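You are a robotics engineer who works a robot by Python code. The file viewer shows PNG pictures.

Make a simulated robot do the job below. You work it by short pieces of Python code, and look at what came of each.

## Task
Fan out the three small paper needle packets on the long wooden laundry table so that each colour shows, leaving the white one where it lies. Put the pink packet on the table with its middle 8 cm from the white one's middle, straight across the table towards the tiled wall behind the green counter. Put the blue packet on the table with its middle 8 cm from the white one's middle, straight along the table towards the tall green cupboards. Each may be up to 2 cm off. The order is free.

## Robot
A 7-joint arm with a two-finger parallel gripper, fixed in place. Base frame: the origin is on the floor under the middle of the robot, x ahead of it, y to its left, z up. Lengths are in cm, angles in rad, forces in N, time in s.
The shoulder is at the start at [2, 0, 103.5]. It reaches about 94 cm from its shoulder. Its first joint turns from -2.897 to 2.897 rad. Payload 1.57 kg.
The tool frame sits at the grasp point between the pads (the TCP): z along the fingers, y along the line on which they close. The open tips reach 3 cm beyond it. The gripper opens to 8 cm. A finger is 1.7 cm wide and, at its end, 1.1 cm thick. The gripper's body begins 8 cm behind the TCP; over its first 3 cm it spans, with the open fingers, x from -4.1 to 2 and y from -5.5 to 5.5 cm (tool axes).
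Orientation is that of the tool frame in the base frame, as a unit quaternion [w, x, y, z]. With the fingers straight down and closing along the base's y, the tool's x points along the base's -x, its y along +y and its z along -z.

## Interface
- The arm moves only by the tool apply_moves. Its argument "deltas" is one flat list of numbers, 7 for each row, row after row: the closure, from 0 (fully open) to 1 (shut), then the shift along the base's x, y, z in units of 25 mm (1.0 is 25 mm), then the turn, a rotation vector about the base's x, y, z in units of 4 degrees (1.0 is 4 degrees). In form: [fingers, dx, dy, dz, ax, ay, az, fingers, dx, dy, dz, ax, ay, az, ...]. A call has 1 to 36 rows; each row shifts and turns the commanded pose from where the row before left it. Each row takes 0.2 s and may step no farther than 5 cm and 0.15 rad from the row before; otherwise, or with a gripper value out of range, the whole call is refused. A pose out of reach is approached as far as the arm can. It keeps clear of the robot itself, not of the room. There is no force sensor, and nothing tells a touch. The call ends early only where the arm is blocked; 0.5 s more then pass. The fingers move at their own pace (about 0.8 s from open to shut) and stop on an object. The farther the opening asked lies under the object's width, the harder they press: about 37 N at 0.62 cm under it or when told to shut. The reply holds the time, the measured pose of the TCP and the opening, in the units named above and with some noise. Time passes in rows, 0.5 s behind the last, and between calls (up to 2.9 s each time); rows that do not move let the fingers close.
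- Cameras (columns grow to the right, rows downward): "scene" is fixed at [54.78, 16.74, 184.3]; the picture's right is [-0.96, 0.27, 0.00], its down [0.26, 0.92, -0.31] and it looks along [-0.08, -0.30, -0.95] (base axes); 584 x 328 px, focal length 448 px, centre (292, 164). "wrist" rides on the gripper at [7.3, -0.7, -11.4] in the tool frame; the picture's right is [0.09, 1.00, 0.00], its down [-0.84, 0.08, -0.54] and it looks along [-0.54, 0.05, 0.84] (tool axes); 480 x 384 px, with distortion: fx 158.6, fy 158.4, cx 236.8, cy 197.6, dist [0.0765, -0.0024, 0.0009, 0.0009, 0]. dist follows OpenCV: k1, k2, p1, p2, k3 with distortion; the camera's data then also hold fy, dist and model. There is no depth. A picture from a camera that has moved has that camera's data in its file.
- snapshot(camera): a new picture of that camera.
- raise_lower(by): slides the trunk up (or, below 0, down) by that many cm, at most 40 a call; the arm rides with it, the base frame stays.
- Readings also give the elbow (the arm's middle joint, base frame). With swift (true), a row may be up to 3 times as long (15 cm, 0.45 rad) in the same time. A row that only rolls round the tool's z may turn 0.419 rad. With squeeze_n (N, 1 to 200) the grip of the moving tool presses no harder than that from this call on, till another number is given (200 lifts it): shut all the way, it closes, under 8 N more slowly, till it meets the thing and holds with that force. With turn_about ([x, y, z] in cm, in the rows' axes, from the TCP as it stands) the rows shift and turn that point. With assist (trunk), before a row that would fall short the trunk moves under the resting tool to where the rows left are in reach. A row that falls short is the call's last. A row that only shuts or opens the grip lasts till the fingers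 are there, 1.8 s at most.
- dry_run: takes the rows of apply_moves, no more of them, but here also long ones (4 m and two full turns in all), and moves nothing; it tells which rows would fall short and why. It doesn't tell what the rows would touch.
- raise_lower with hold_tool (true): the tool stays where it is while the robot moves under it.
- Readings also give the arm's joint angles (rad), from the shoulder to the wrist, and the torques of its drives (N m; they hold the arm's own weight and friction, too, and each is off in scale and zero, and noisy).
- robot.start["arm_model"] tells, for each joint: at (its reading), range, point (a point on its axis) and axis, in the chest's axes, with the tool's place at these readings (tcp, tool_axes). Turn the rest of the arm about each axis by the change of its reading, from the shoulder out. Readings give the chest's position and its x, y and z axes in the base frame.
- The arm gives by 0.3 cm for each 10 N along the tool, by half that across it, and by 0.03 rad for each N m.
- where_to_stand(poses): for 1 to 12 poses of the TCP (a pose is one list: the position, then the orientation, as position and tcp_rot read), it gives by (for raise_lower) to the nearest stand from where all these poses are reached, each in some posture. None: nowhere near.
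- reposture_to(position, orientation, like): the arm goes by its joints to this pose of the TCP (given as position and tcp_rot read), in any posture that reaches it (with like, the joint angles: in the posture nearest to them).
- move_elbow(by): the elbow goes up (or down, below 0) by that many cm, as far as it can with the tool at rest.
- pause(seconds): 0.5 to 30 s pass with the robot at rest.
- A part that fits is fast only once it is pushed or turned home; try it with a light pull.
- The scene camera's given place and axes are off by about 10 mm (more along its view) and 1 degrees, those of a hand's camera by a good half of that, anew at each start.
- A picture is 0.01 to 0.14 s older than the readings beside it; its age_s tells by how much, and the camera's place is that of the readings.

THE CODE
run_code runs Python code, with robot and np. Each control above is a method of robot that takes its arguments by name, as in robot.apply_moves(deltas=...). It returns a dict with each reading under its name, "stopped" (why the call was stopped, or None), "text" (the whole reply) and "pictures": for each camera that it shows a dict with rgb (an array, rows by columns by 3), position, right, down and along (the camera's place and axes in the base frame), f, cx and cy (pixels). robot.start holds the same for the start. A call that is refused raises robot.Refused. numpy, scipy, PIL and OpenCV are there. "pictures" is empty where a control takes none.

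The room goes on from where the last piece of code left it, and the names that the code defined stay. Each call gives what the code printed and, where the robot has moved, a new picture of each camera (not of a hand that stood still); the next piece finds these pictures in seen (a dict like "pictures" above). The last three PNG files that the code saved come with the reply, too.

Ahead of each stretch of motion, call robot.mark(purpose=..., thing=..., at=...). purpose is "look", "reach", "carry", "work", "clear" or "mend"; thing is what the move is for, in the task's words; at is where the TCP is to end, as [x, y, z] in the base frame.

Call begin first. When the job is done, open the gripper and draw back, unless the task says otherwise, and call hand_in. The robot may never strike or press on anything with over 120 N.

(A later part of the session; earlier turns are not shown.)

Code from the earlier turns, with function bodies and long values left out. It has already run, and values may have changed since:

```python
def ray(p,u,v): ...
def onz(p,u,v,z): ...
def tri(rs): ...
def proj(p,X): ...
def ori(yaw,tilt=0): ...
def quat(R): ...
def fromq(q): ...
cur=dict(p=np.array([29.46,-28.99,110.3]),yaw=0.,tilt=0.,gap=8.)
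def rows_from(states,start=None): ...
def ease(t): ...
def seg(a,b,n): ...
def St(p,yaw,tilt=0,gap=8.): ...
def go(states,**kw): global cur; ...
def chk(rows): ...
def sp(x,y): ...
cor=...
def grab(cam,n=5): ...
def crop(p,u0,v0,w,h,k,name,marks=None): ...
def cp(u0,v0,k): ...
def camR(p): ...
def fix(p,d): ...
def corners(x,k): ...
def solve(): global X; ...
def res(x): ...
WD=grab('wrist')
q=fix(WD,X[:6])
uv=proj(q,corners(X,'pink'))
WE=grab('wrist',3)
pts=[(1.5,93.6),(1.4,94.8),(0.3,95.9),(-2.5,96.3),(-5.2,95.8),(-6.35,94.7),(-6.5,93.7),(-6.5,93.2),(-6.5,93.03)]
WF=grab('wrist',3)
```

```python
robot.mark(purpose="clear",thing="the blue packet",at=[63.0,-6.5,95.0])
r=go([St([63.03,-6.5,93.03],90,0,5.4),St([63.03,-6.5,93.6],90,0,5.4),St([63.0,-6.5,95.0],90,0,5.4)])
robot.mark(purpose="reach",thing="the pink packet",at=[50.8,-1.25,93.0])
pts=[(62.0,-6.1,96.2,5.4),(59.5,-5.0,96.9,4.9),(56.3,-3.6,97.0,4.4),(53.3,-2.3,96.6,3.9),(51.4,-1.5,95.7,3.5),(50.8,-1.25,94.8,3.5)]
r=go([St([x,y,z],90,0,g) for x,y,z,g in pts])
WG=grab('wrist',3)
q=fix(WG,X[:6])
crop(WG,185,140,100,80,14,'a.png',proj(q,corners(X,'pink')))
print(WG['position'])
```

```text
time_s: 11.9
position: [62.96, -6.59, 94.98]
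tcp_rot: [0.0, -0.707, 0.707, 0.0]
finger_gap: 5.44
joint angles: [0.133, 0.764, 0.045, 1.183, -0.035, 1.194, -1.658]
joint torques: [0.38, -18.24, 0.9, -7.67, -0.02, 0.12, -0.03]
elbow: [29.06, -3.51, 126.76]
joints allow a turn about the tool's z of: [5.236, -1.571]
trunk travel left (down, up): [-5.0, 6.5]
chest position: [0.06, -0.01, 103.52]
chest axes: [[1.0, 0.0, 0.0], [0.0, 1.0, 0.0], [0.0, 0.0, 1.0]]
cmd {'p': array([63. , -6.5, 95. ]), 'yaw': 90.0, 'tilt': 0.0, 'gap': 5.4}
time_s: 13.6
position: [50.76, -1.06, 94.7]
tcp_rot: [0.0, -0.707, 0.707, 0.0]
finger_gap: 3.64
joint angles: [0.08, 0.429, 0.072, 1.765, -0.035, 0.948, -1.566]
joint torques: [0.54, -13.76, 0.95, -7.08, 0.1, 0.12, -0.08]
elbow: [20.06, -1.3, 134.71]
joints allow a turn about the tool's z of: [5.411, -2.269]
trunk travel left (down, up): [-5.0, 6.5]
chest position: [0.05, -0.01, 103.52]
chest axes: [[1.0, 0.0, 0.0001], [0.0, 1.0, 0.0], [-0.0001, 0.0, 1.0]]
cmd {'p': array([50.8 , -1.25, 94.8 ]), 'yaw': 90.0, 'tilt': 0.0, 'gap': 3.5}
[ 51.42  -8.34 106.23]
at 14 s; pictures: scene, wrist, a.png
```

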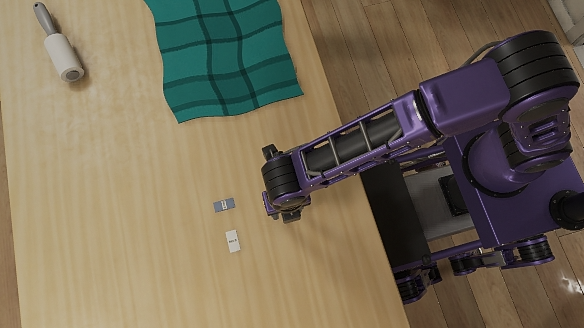

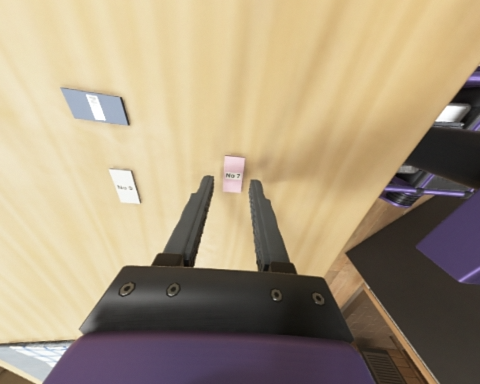

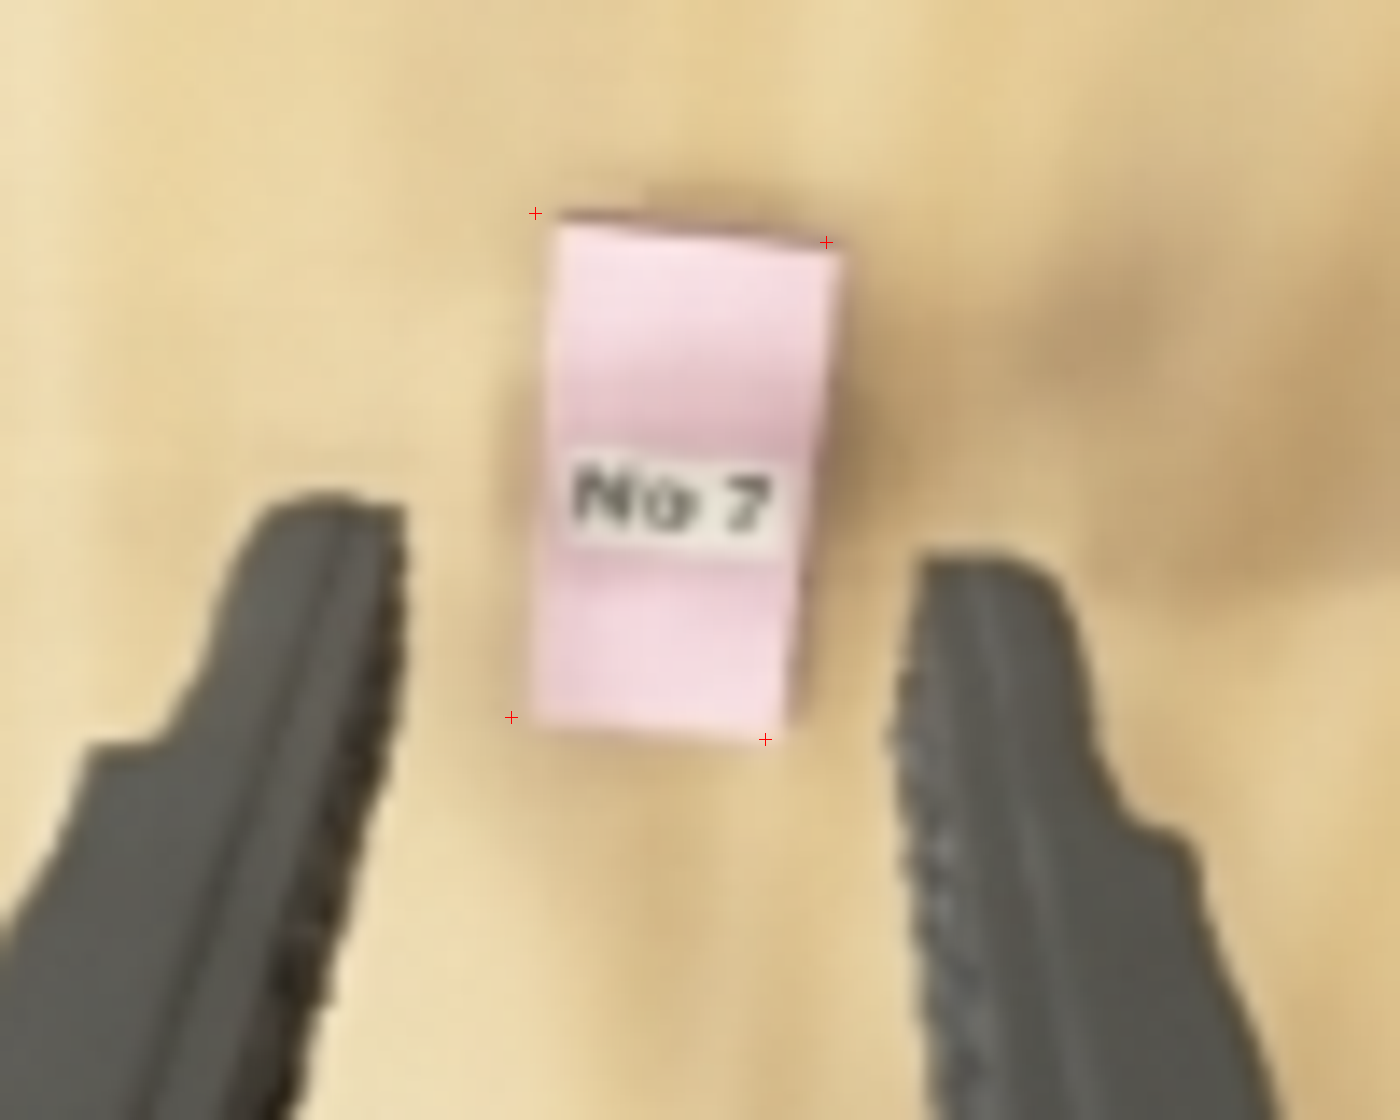

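```python
r=go([St([50.72,-1.3,z],90,0,3.5) for z in (93.9,93.25,92.98)])
WH=grab('wrist',3)
crop(WH,185,140,100,80,14,'a.png')
print(WH['position'])
```

```text
time_s: 14.7
position: [50.65, -1.46, 93.02]
tcp_rot: [0.0, -0.707, 0.707, 0.001]
finger_gap: 3.57
joint angles: [0.084, 0.456, 0.072, 1.782, -0.038, 0.906, -1.567]
joint torques: [0.61, -13.41, 0.37, -5.39, -0.12, 0.03, -0.08]
elbow: [20.96, -1.12, 134.09]
joints allow a turn about the tool's z of: [5.411, -2.269]
trunk travel left (down, up): [-5.0, 6.5]
chest position: [0.05, -0.01, 103.53]
chest axes: [[1.0, 0.0, 0.0001], [0.0, 1.0, -0.0001], [-0.0001, 0.0001, 1.0]]
cmd {'p': array([50.72, -1.3 , 92.98]), 'yaw': 90.0, 'tilt': 0.0, 'gap': 3.5}
[ 51.5   -8.69 104.37]
at 15 s; pictures: scene, wrist, a.png
```

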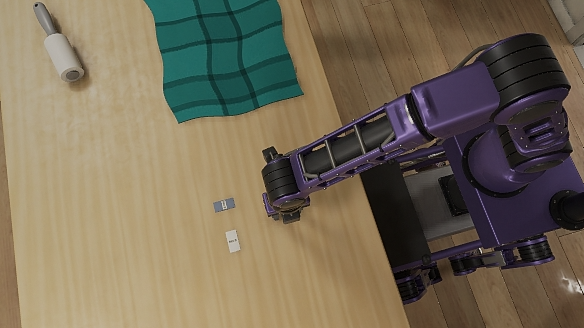

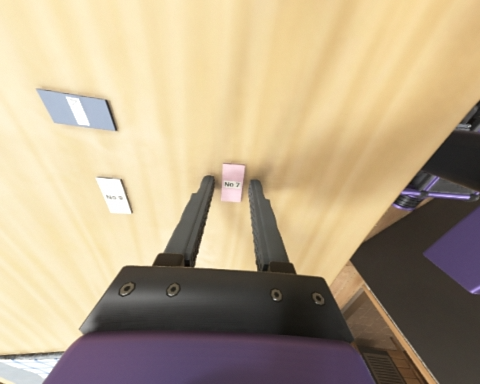

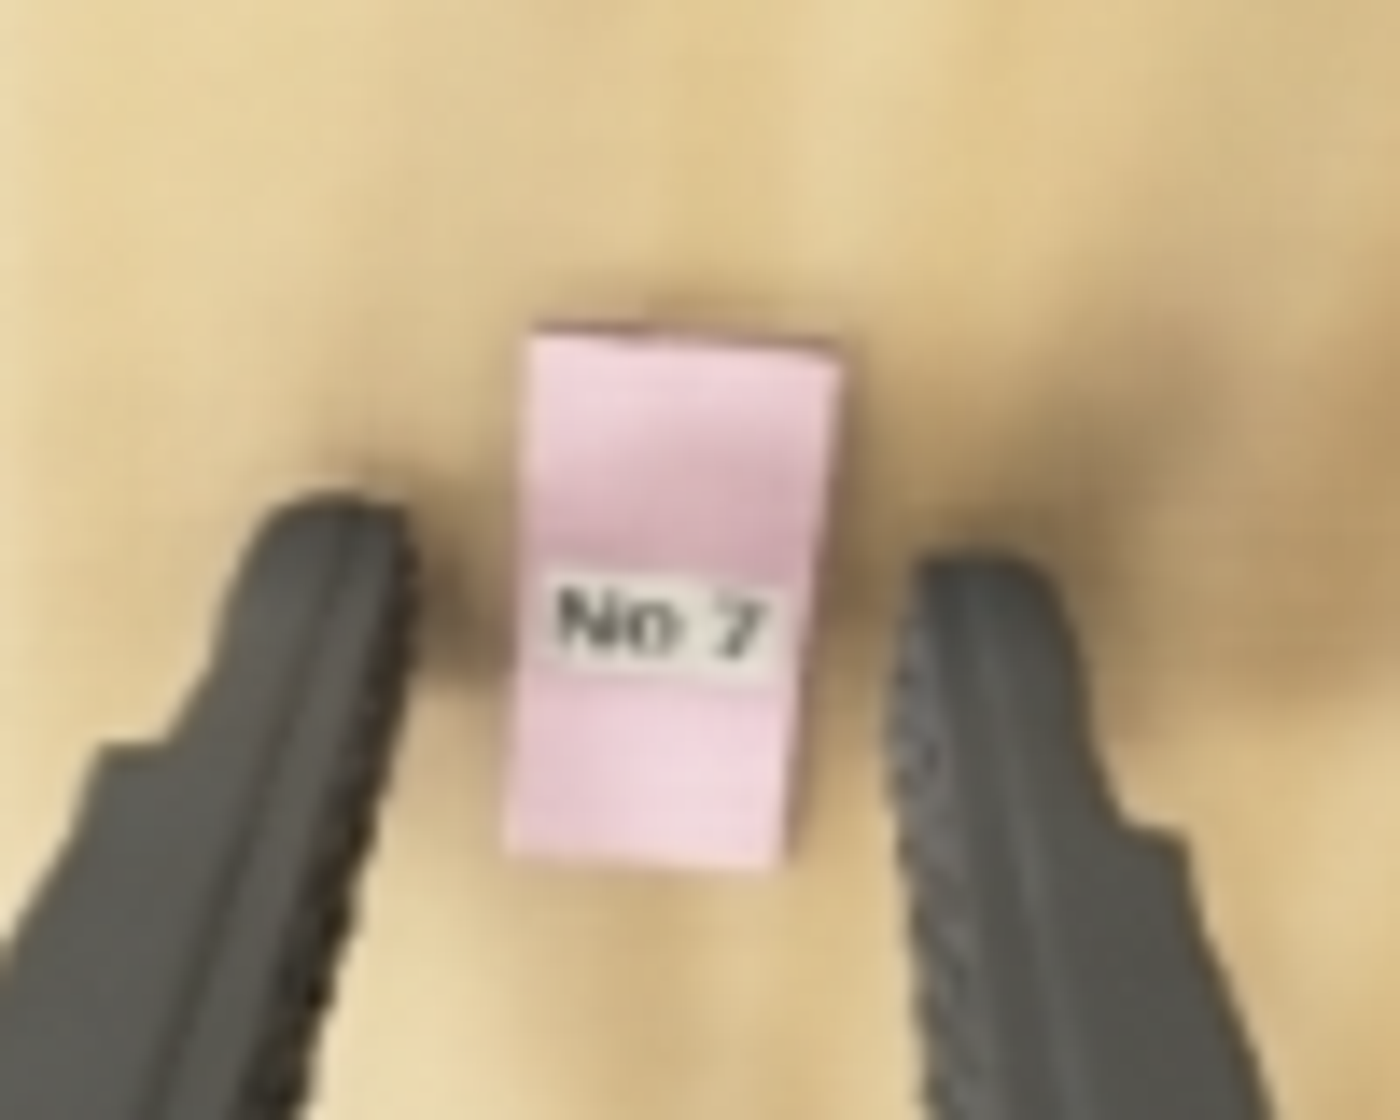

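```python
r=go([St([50.72,-1.3,92.98],90,0,0)],squeeze_n=8)
if 1.9<r['finger_gap']<2.35:
    robot.mark(purpose="carry",thing="the pink packet",at=[71.05,1.45,93.02])
    r=go([St([x,y,z],90,0,0) for x,y,z in [(50.72,-1.3,93.5),(50.9,-1.28,94.6),(51.8,-1.15,95.7)]])
WI=grab('wrist',3)
crop(WI,185,140,100,80,14,'a.png')
```

```text
time_s: 16.1
position: [50.64, -1.47, 93.02]
tcp_rot: [0.0, -0.707, 0.707, 0.001]
finger_gap: 2.14
joint angles: [0.084, 0.454, 0.072, 1.784, -0.038, 0.906, -1.567]
joint torques: [0.33, -14.27, 0.74, -6.01, 0.04, -0.02, -0.06]
elbow: [20.96, -1.12, 134.09]
joints allow a turn about the tool's z of: [5.411, -2.269]
trunk travel left (down, up): [-5.0, 6.5]
chest position: [0.06, -0.01, 103.52]
chest axes: [[1.0, 0.0, 0.0], [0.0, 1.0, 0.0], [0.0, 0.0, 1.0]]
cmd {'p': array([50.72, -1.3 , 92.98]), 'yaw': 90.0, 'tilt': 0.0, 'gap': 0.0}
time_s: 17.3
position: [51.88, -1.1, 95.77]
tcp_rot: [0.0, -0.707, 0.707, 0.001]
finger_gap: 2.2
joint angles: [0.084, 0.443, 0.075, 1.71, -0.037, 0.99, -1.566]
joint torques: [0.21, -14.54, 0.45, -6.44, -0.01, -0.06, -0.04]
elbow: [20.79, -1.23, 134.39]
joints allow a turn about the tool's z of: [5.411, -2.269]
trunk travel left (down, up): [-5.0, 6.5]
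chest position: [0.06, -0.01, 103.52]
chest axes: [[1.0, 0.0, 0.0], [0.0, 1.0, 0.0], [0.0, 0.0, 1.0]]
cmd {'p': array([51.8 , -1.15, 95.7 ]), 'yaw': 90.0, 'tilt': 0.0, 'gap': 0.0}
at 17 s; pictures: scene, wrist, a.png
```

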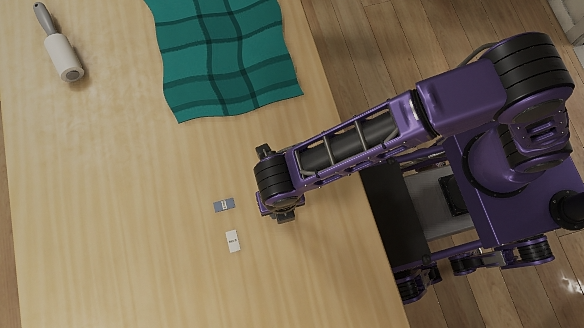

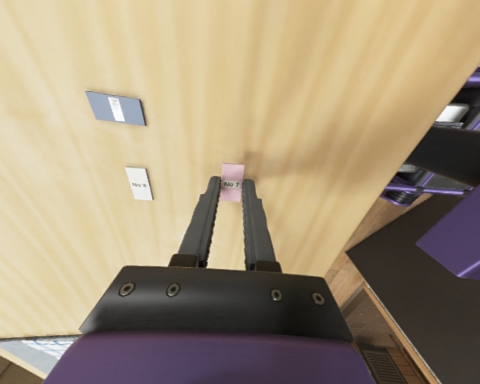

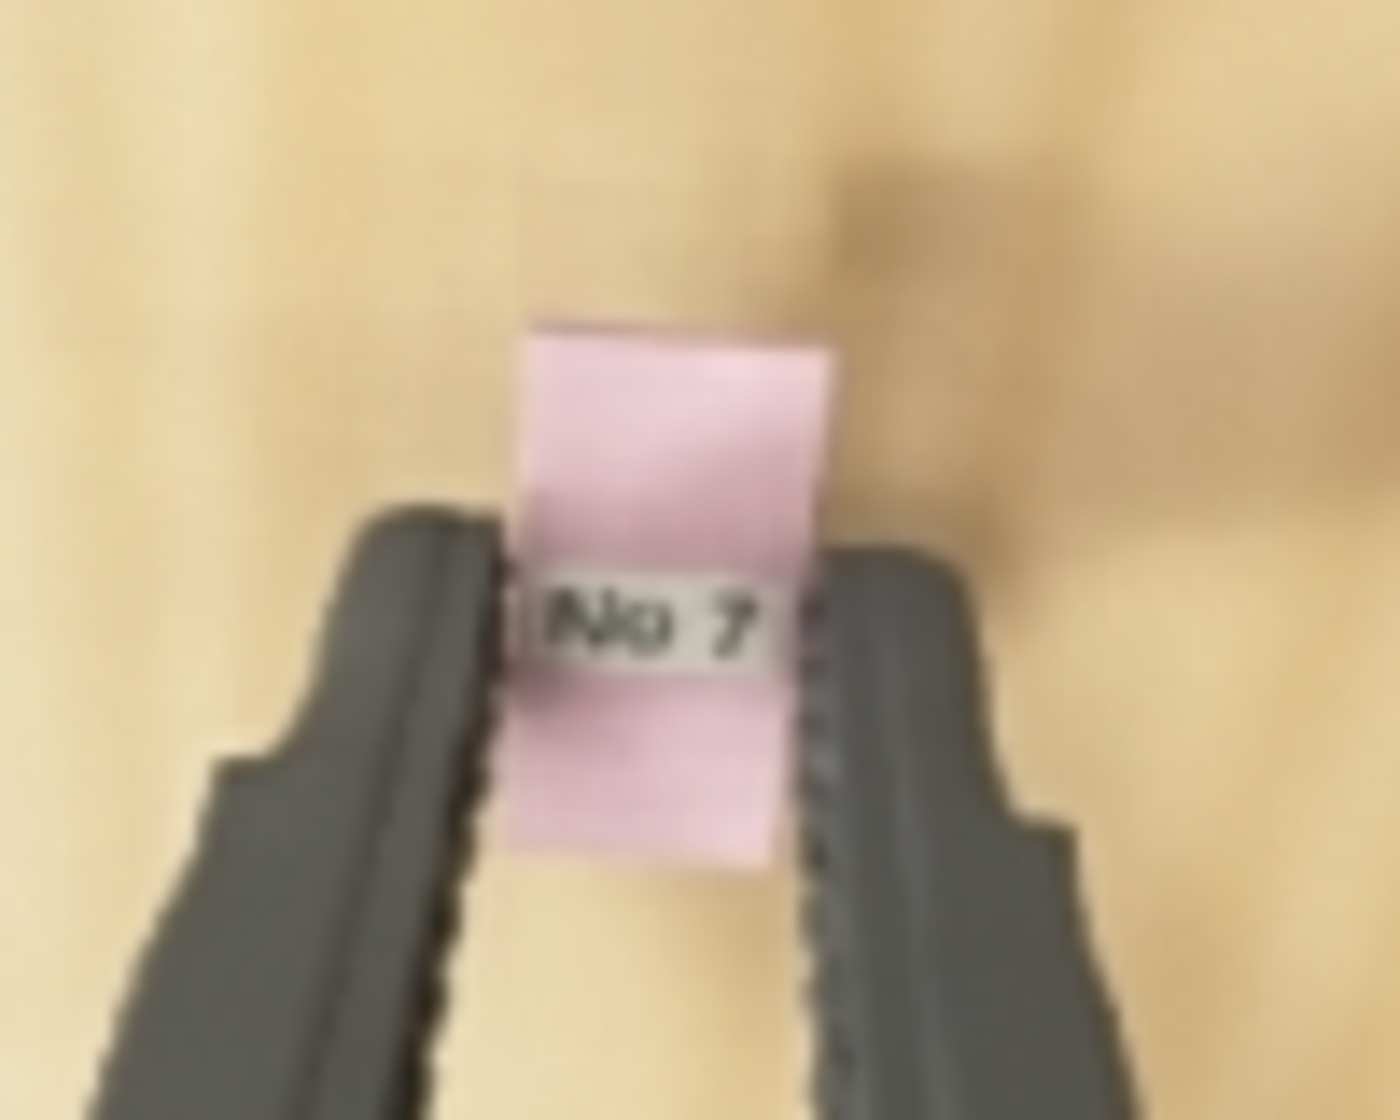

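```python
pts=[(53.3,-0.95,96.4),(56,-0.6,97.0),(59.3,-0.15,97.3),(62.8,0.35,97.3),(66.0,0.8,97.0),(68.7,1.15,96.4),(70.4,1.38,95.4),(71.0,1.45,94.3),(71.05,1.45,93.4),(71.05,1.45,93.03)]
r=go([St([x,y,z],90,0,0) for x,y,z in pts])
WJ=grab('wrist',3)
crop(WJ,185,140,100,80,14,'a.png')
```

```text
time_s: 19.6
position: [71.07, 1.51, 93.16]
tcp_rot: [0.001, -0.707, 0.707, 0.001]
finger_gap: 2.17
joint angles: [-0.005, 1.114, 0.052, 0.578, -0.045, 1.45, -1.536]
joint torques: [0.26, -19.25, 0.75, -6.59, -0.01, 0.03, -0.02]
elbow: [35.7, 0.34, 116.12]
joints allow a turn about the tool's z of: [4.712, -1.571]
trunk travel left (down, up): [-5.0, 6.5]
chest position: [0.04, -0.01, 103.53]
chest axes: [[1.0, 0.0, 0.0003], [0.0, 1.0, 0.0], [-0.0003, 0.0, 1.0]]
cmd {'p': array([71.05,  1.45, 93.03]), 'yaw': 90.0, 'tilt': 0.0, 'gap': 0.0}
at 20 s; pictures: scene, wrist, a.png
```

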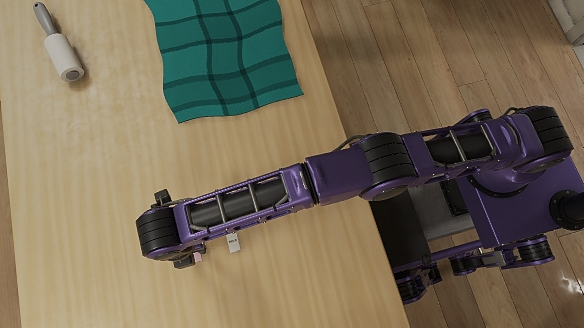

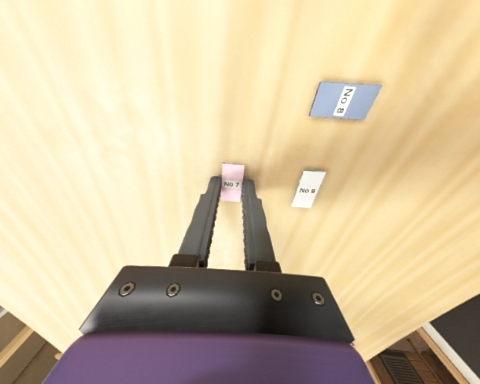

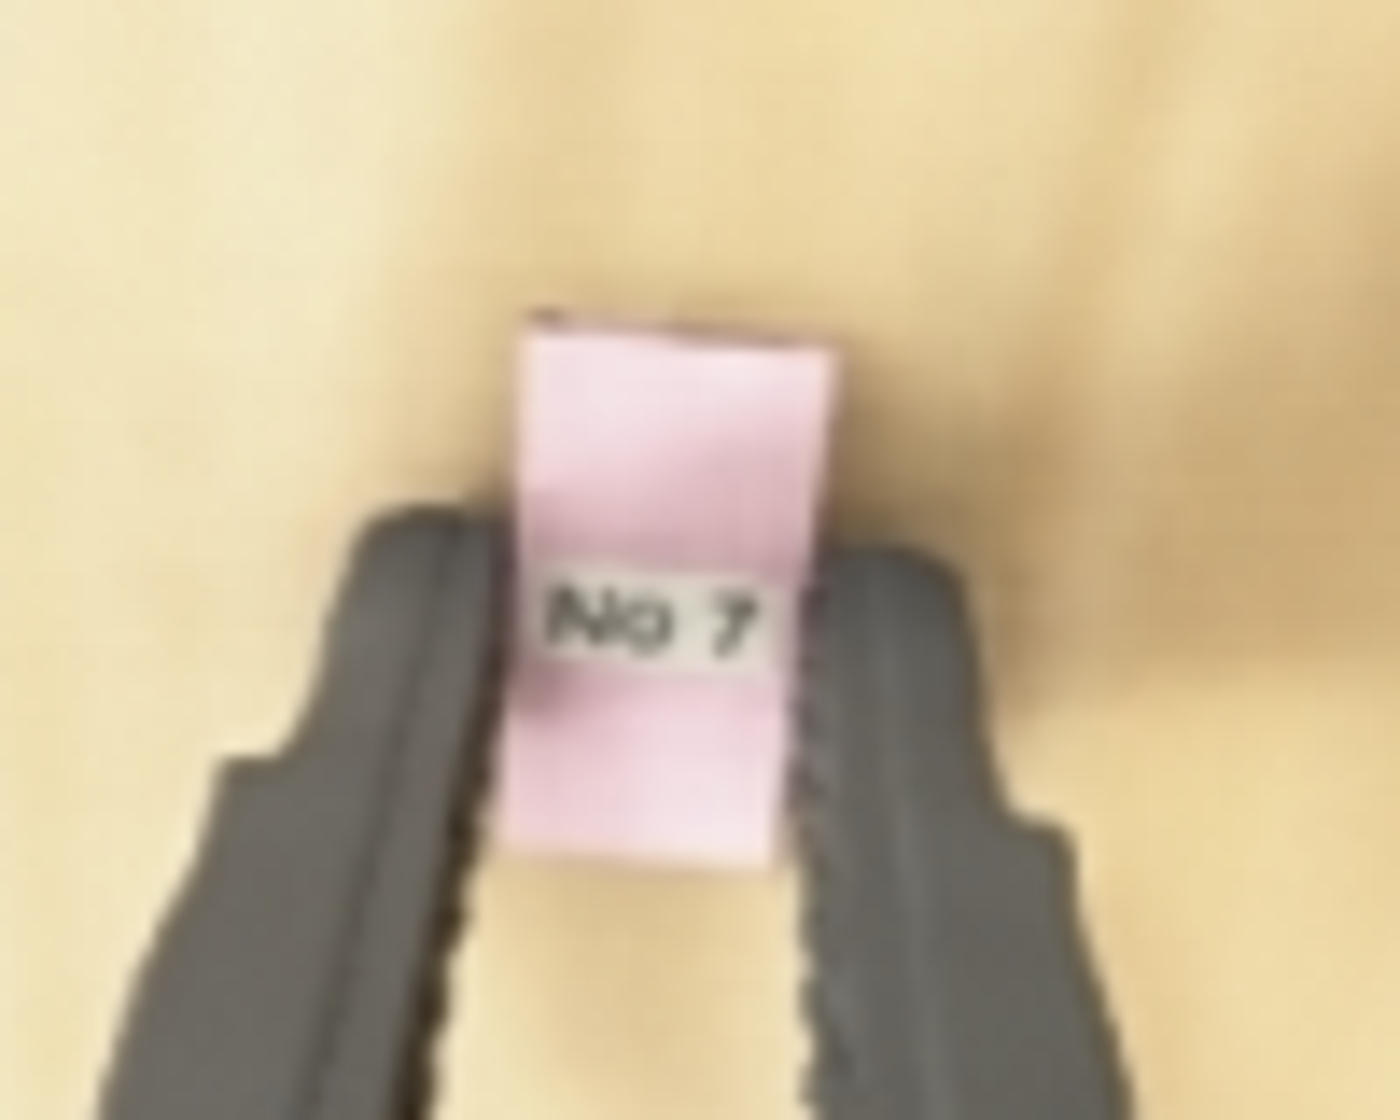

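```python
robot.mark(purpose="clear",thing="the pink packet",at=[52,-13,109])
pts=[(71.05,1.45,93.03,3.6),(71.05,1.45,93.7,3.6),(70.9,1.4,95.2,3.6),(69.6,0.6,97.6,5),(67,-1.3,100.2,6.5),(63.7,-3.9,102.7,8),(60.2,-6.6,104.9,8),(56.8,-9.3,106.8,8),(53.9,-11.5,108.2,8),(52,-13,109,8)]
st=[St([x,y,z],90,0,g) for x,y,z,g in pts]; chk(rows_from(st))
d=robot.dry_run(deltas=rows_from(st))['text']; print(d)
if 'every row is in reach' in d:
    r=go(st)
    S1=grab('scene',3); W1=grab('wrist',3)
    crop(S1,180,185,90,85,12,'a.png')
```

```text
10 rows, max step 4.937610758251404 max turn 0.0
every row is in reach
time_s: 22.3
position: [51.87, -13.22, 108.96]
tcp_rot: [0.003, -0.707, 0.708, -0.001]
finger_gap: 7.95
joint angles: [0.291, 0.375, 0.044, 1.422, -0.014, 1.34, -1.819]
joint torques: [-0.08, -13.46, 0.62, -7.67, -0.08, 0.1, 0.01]
elbow: [18.02, -4.48, 135.86]
joints allow a turn about the tool's z of: [5.585, -1.222]
trunk travel left (down, up): [-5.0, 6.5]
chest position: [0.06, -0.0, 103.52]
chest axes: [[1.0, 0.0, -0.0001], [0.0, 1.0, -0.0001], [0.0001, 0.0001, 1.0]]
cmd {'p': array([ 52., -13., 109.]), 'yaw': 90.0, 'tilt': 0.0, 'gap': 8.0}
at 22 s; pictures: scene, wrist, a.png
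```

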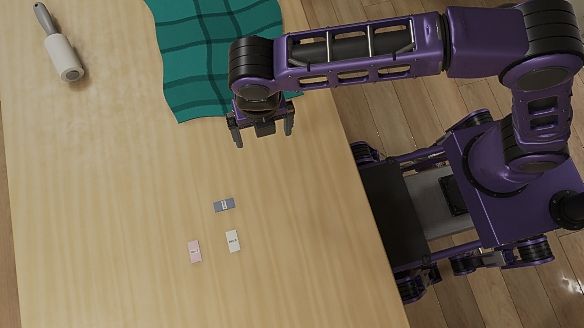

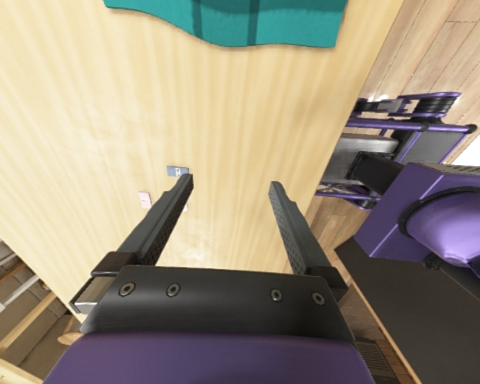

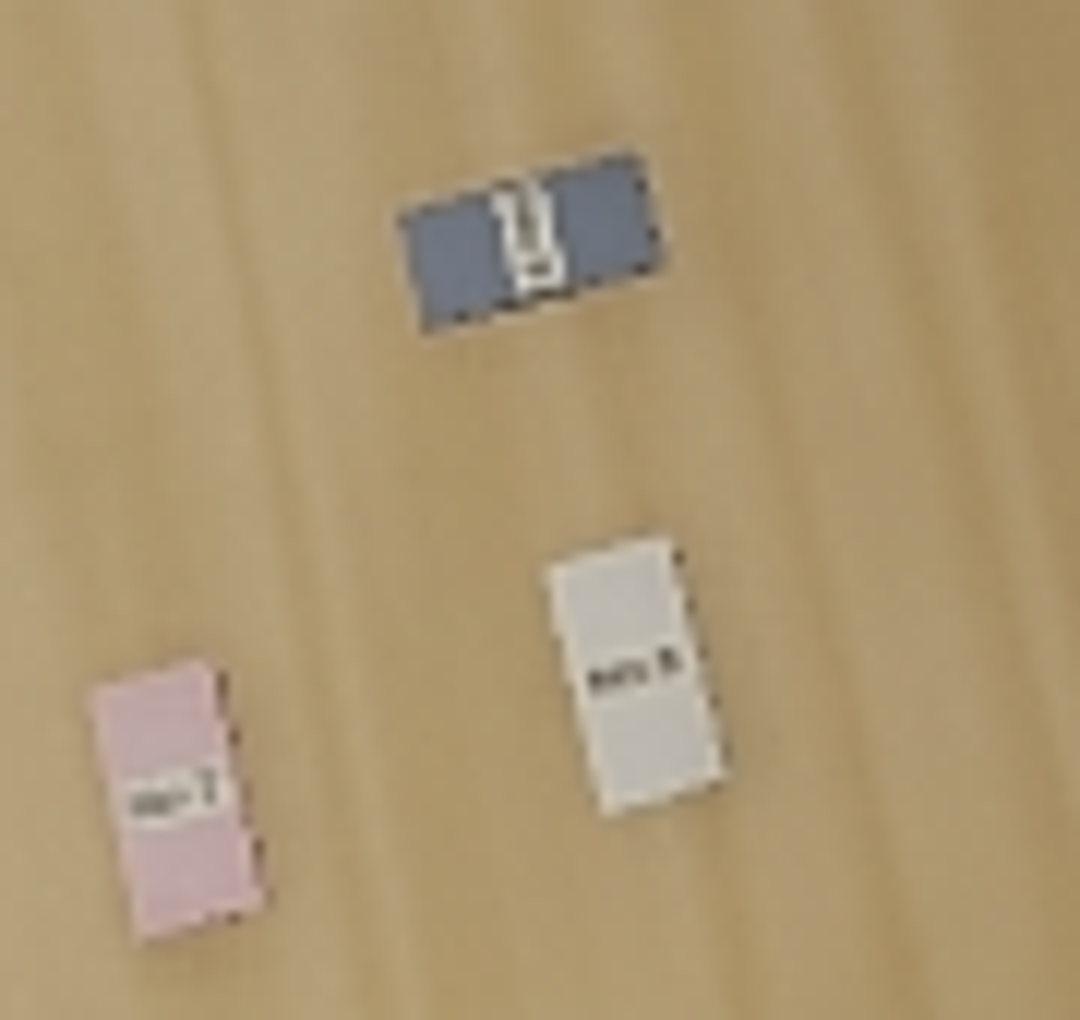

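```python
f3=cp(180,185,12); q=fix(S1,X[6:12])
fin=dict(pink=[(86,686),(214,655),(266,910),(137,944)],blue=[(394,211),(640,149),(668,272),(423,335)],white=[(544,567),(672,534),(727,782),(603,817)])
c={k:np.mean([onz(q,*f3(*u),90.2) for u in v],0) for k,v in fin.items()}
w0=np.mean([onz(q,*sp(*u),90.2) for u in cor['white']],0)
print(c,'white moved',c['white']-w0,'pink-white',c['pink']-c['white'],'blue-white',c['blue']-c['white'])
e=onz(q,409.5,327,90)-onz(q,301,0,90); print('table edge direction',np.degrees(np.arctan2(e[1],e[0])))
```

```text
{'pink': array([71.21,  1.5 , 90.2 ]), 'blue': array([63.14, -6.3 , 90.2 ]), 'white': array([63.13,  1.59, 90.2 ])} white moved [-0. -0.  0.] pink-white [ 8.08 -0.09  0.  ] blue-white [ 0.   -7.89  0.  ]
table edge direction 89.5977154122181
at 22 s; pictures: none, as the robot has not moved
```

Request:
hand_in()

```text
Handed in.
```

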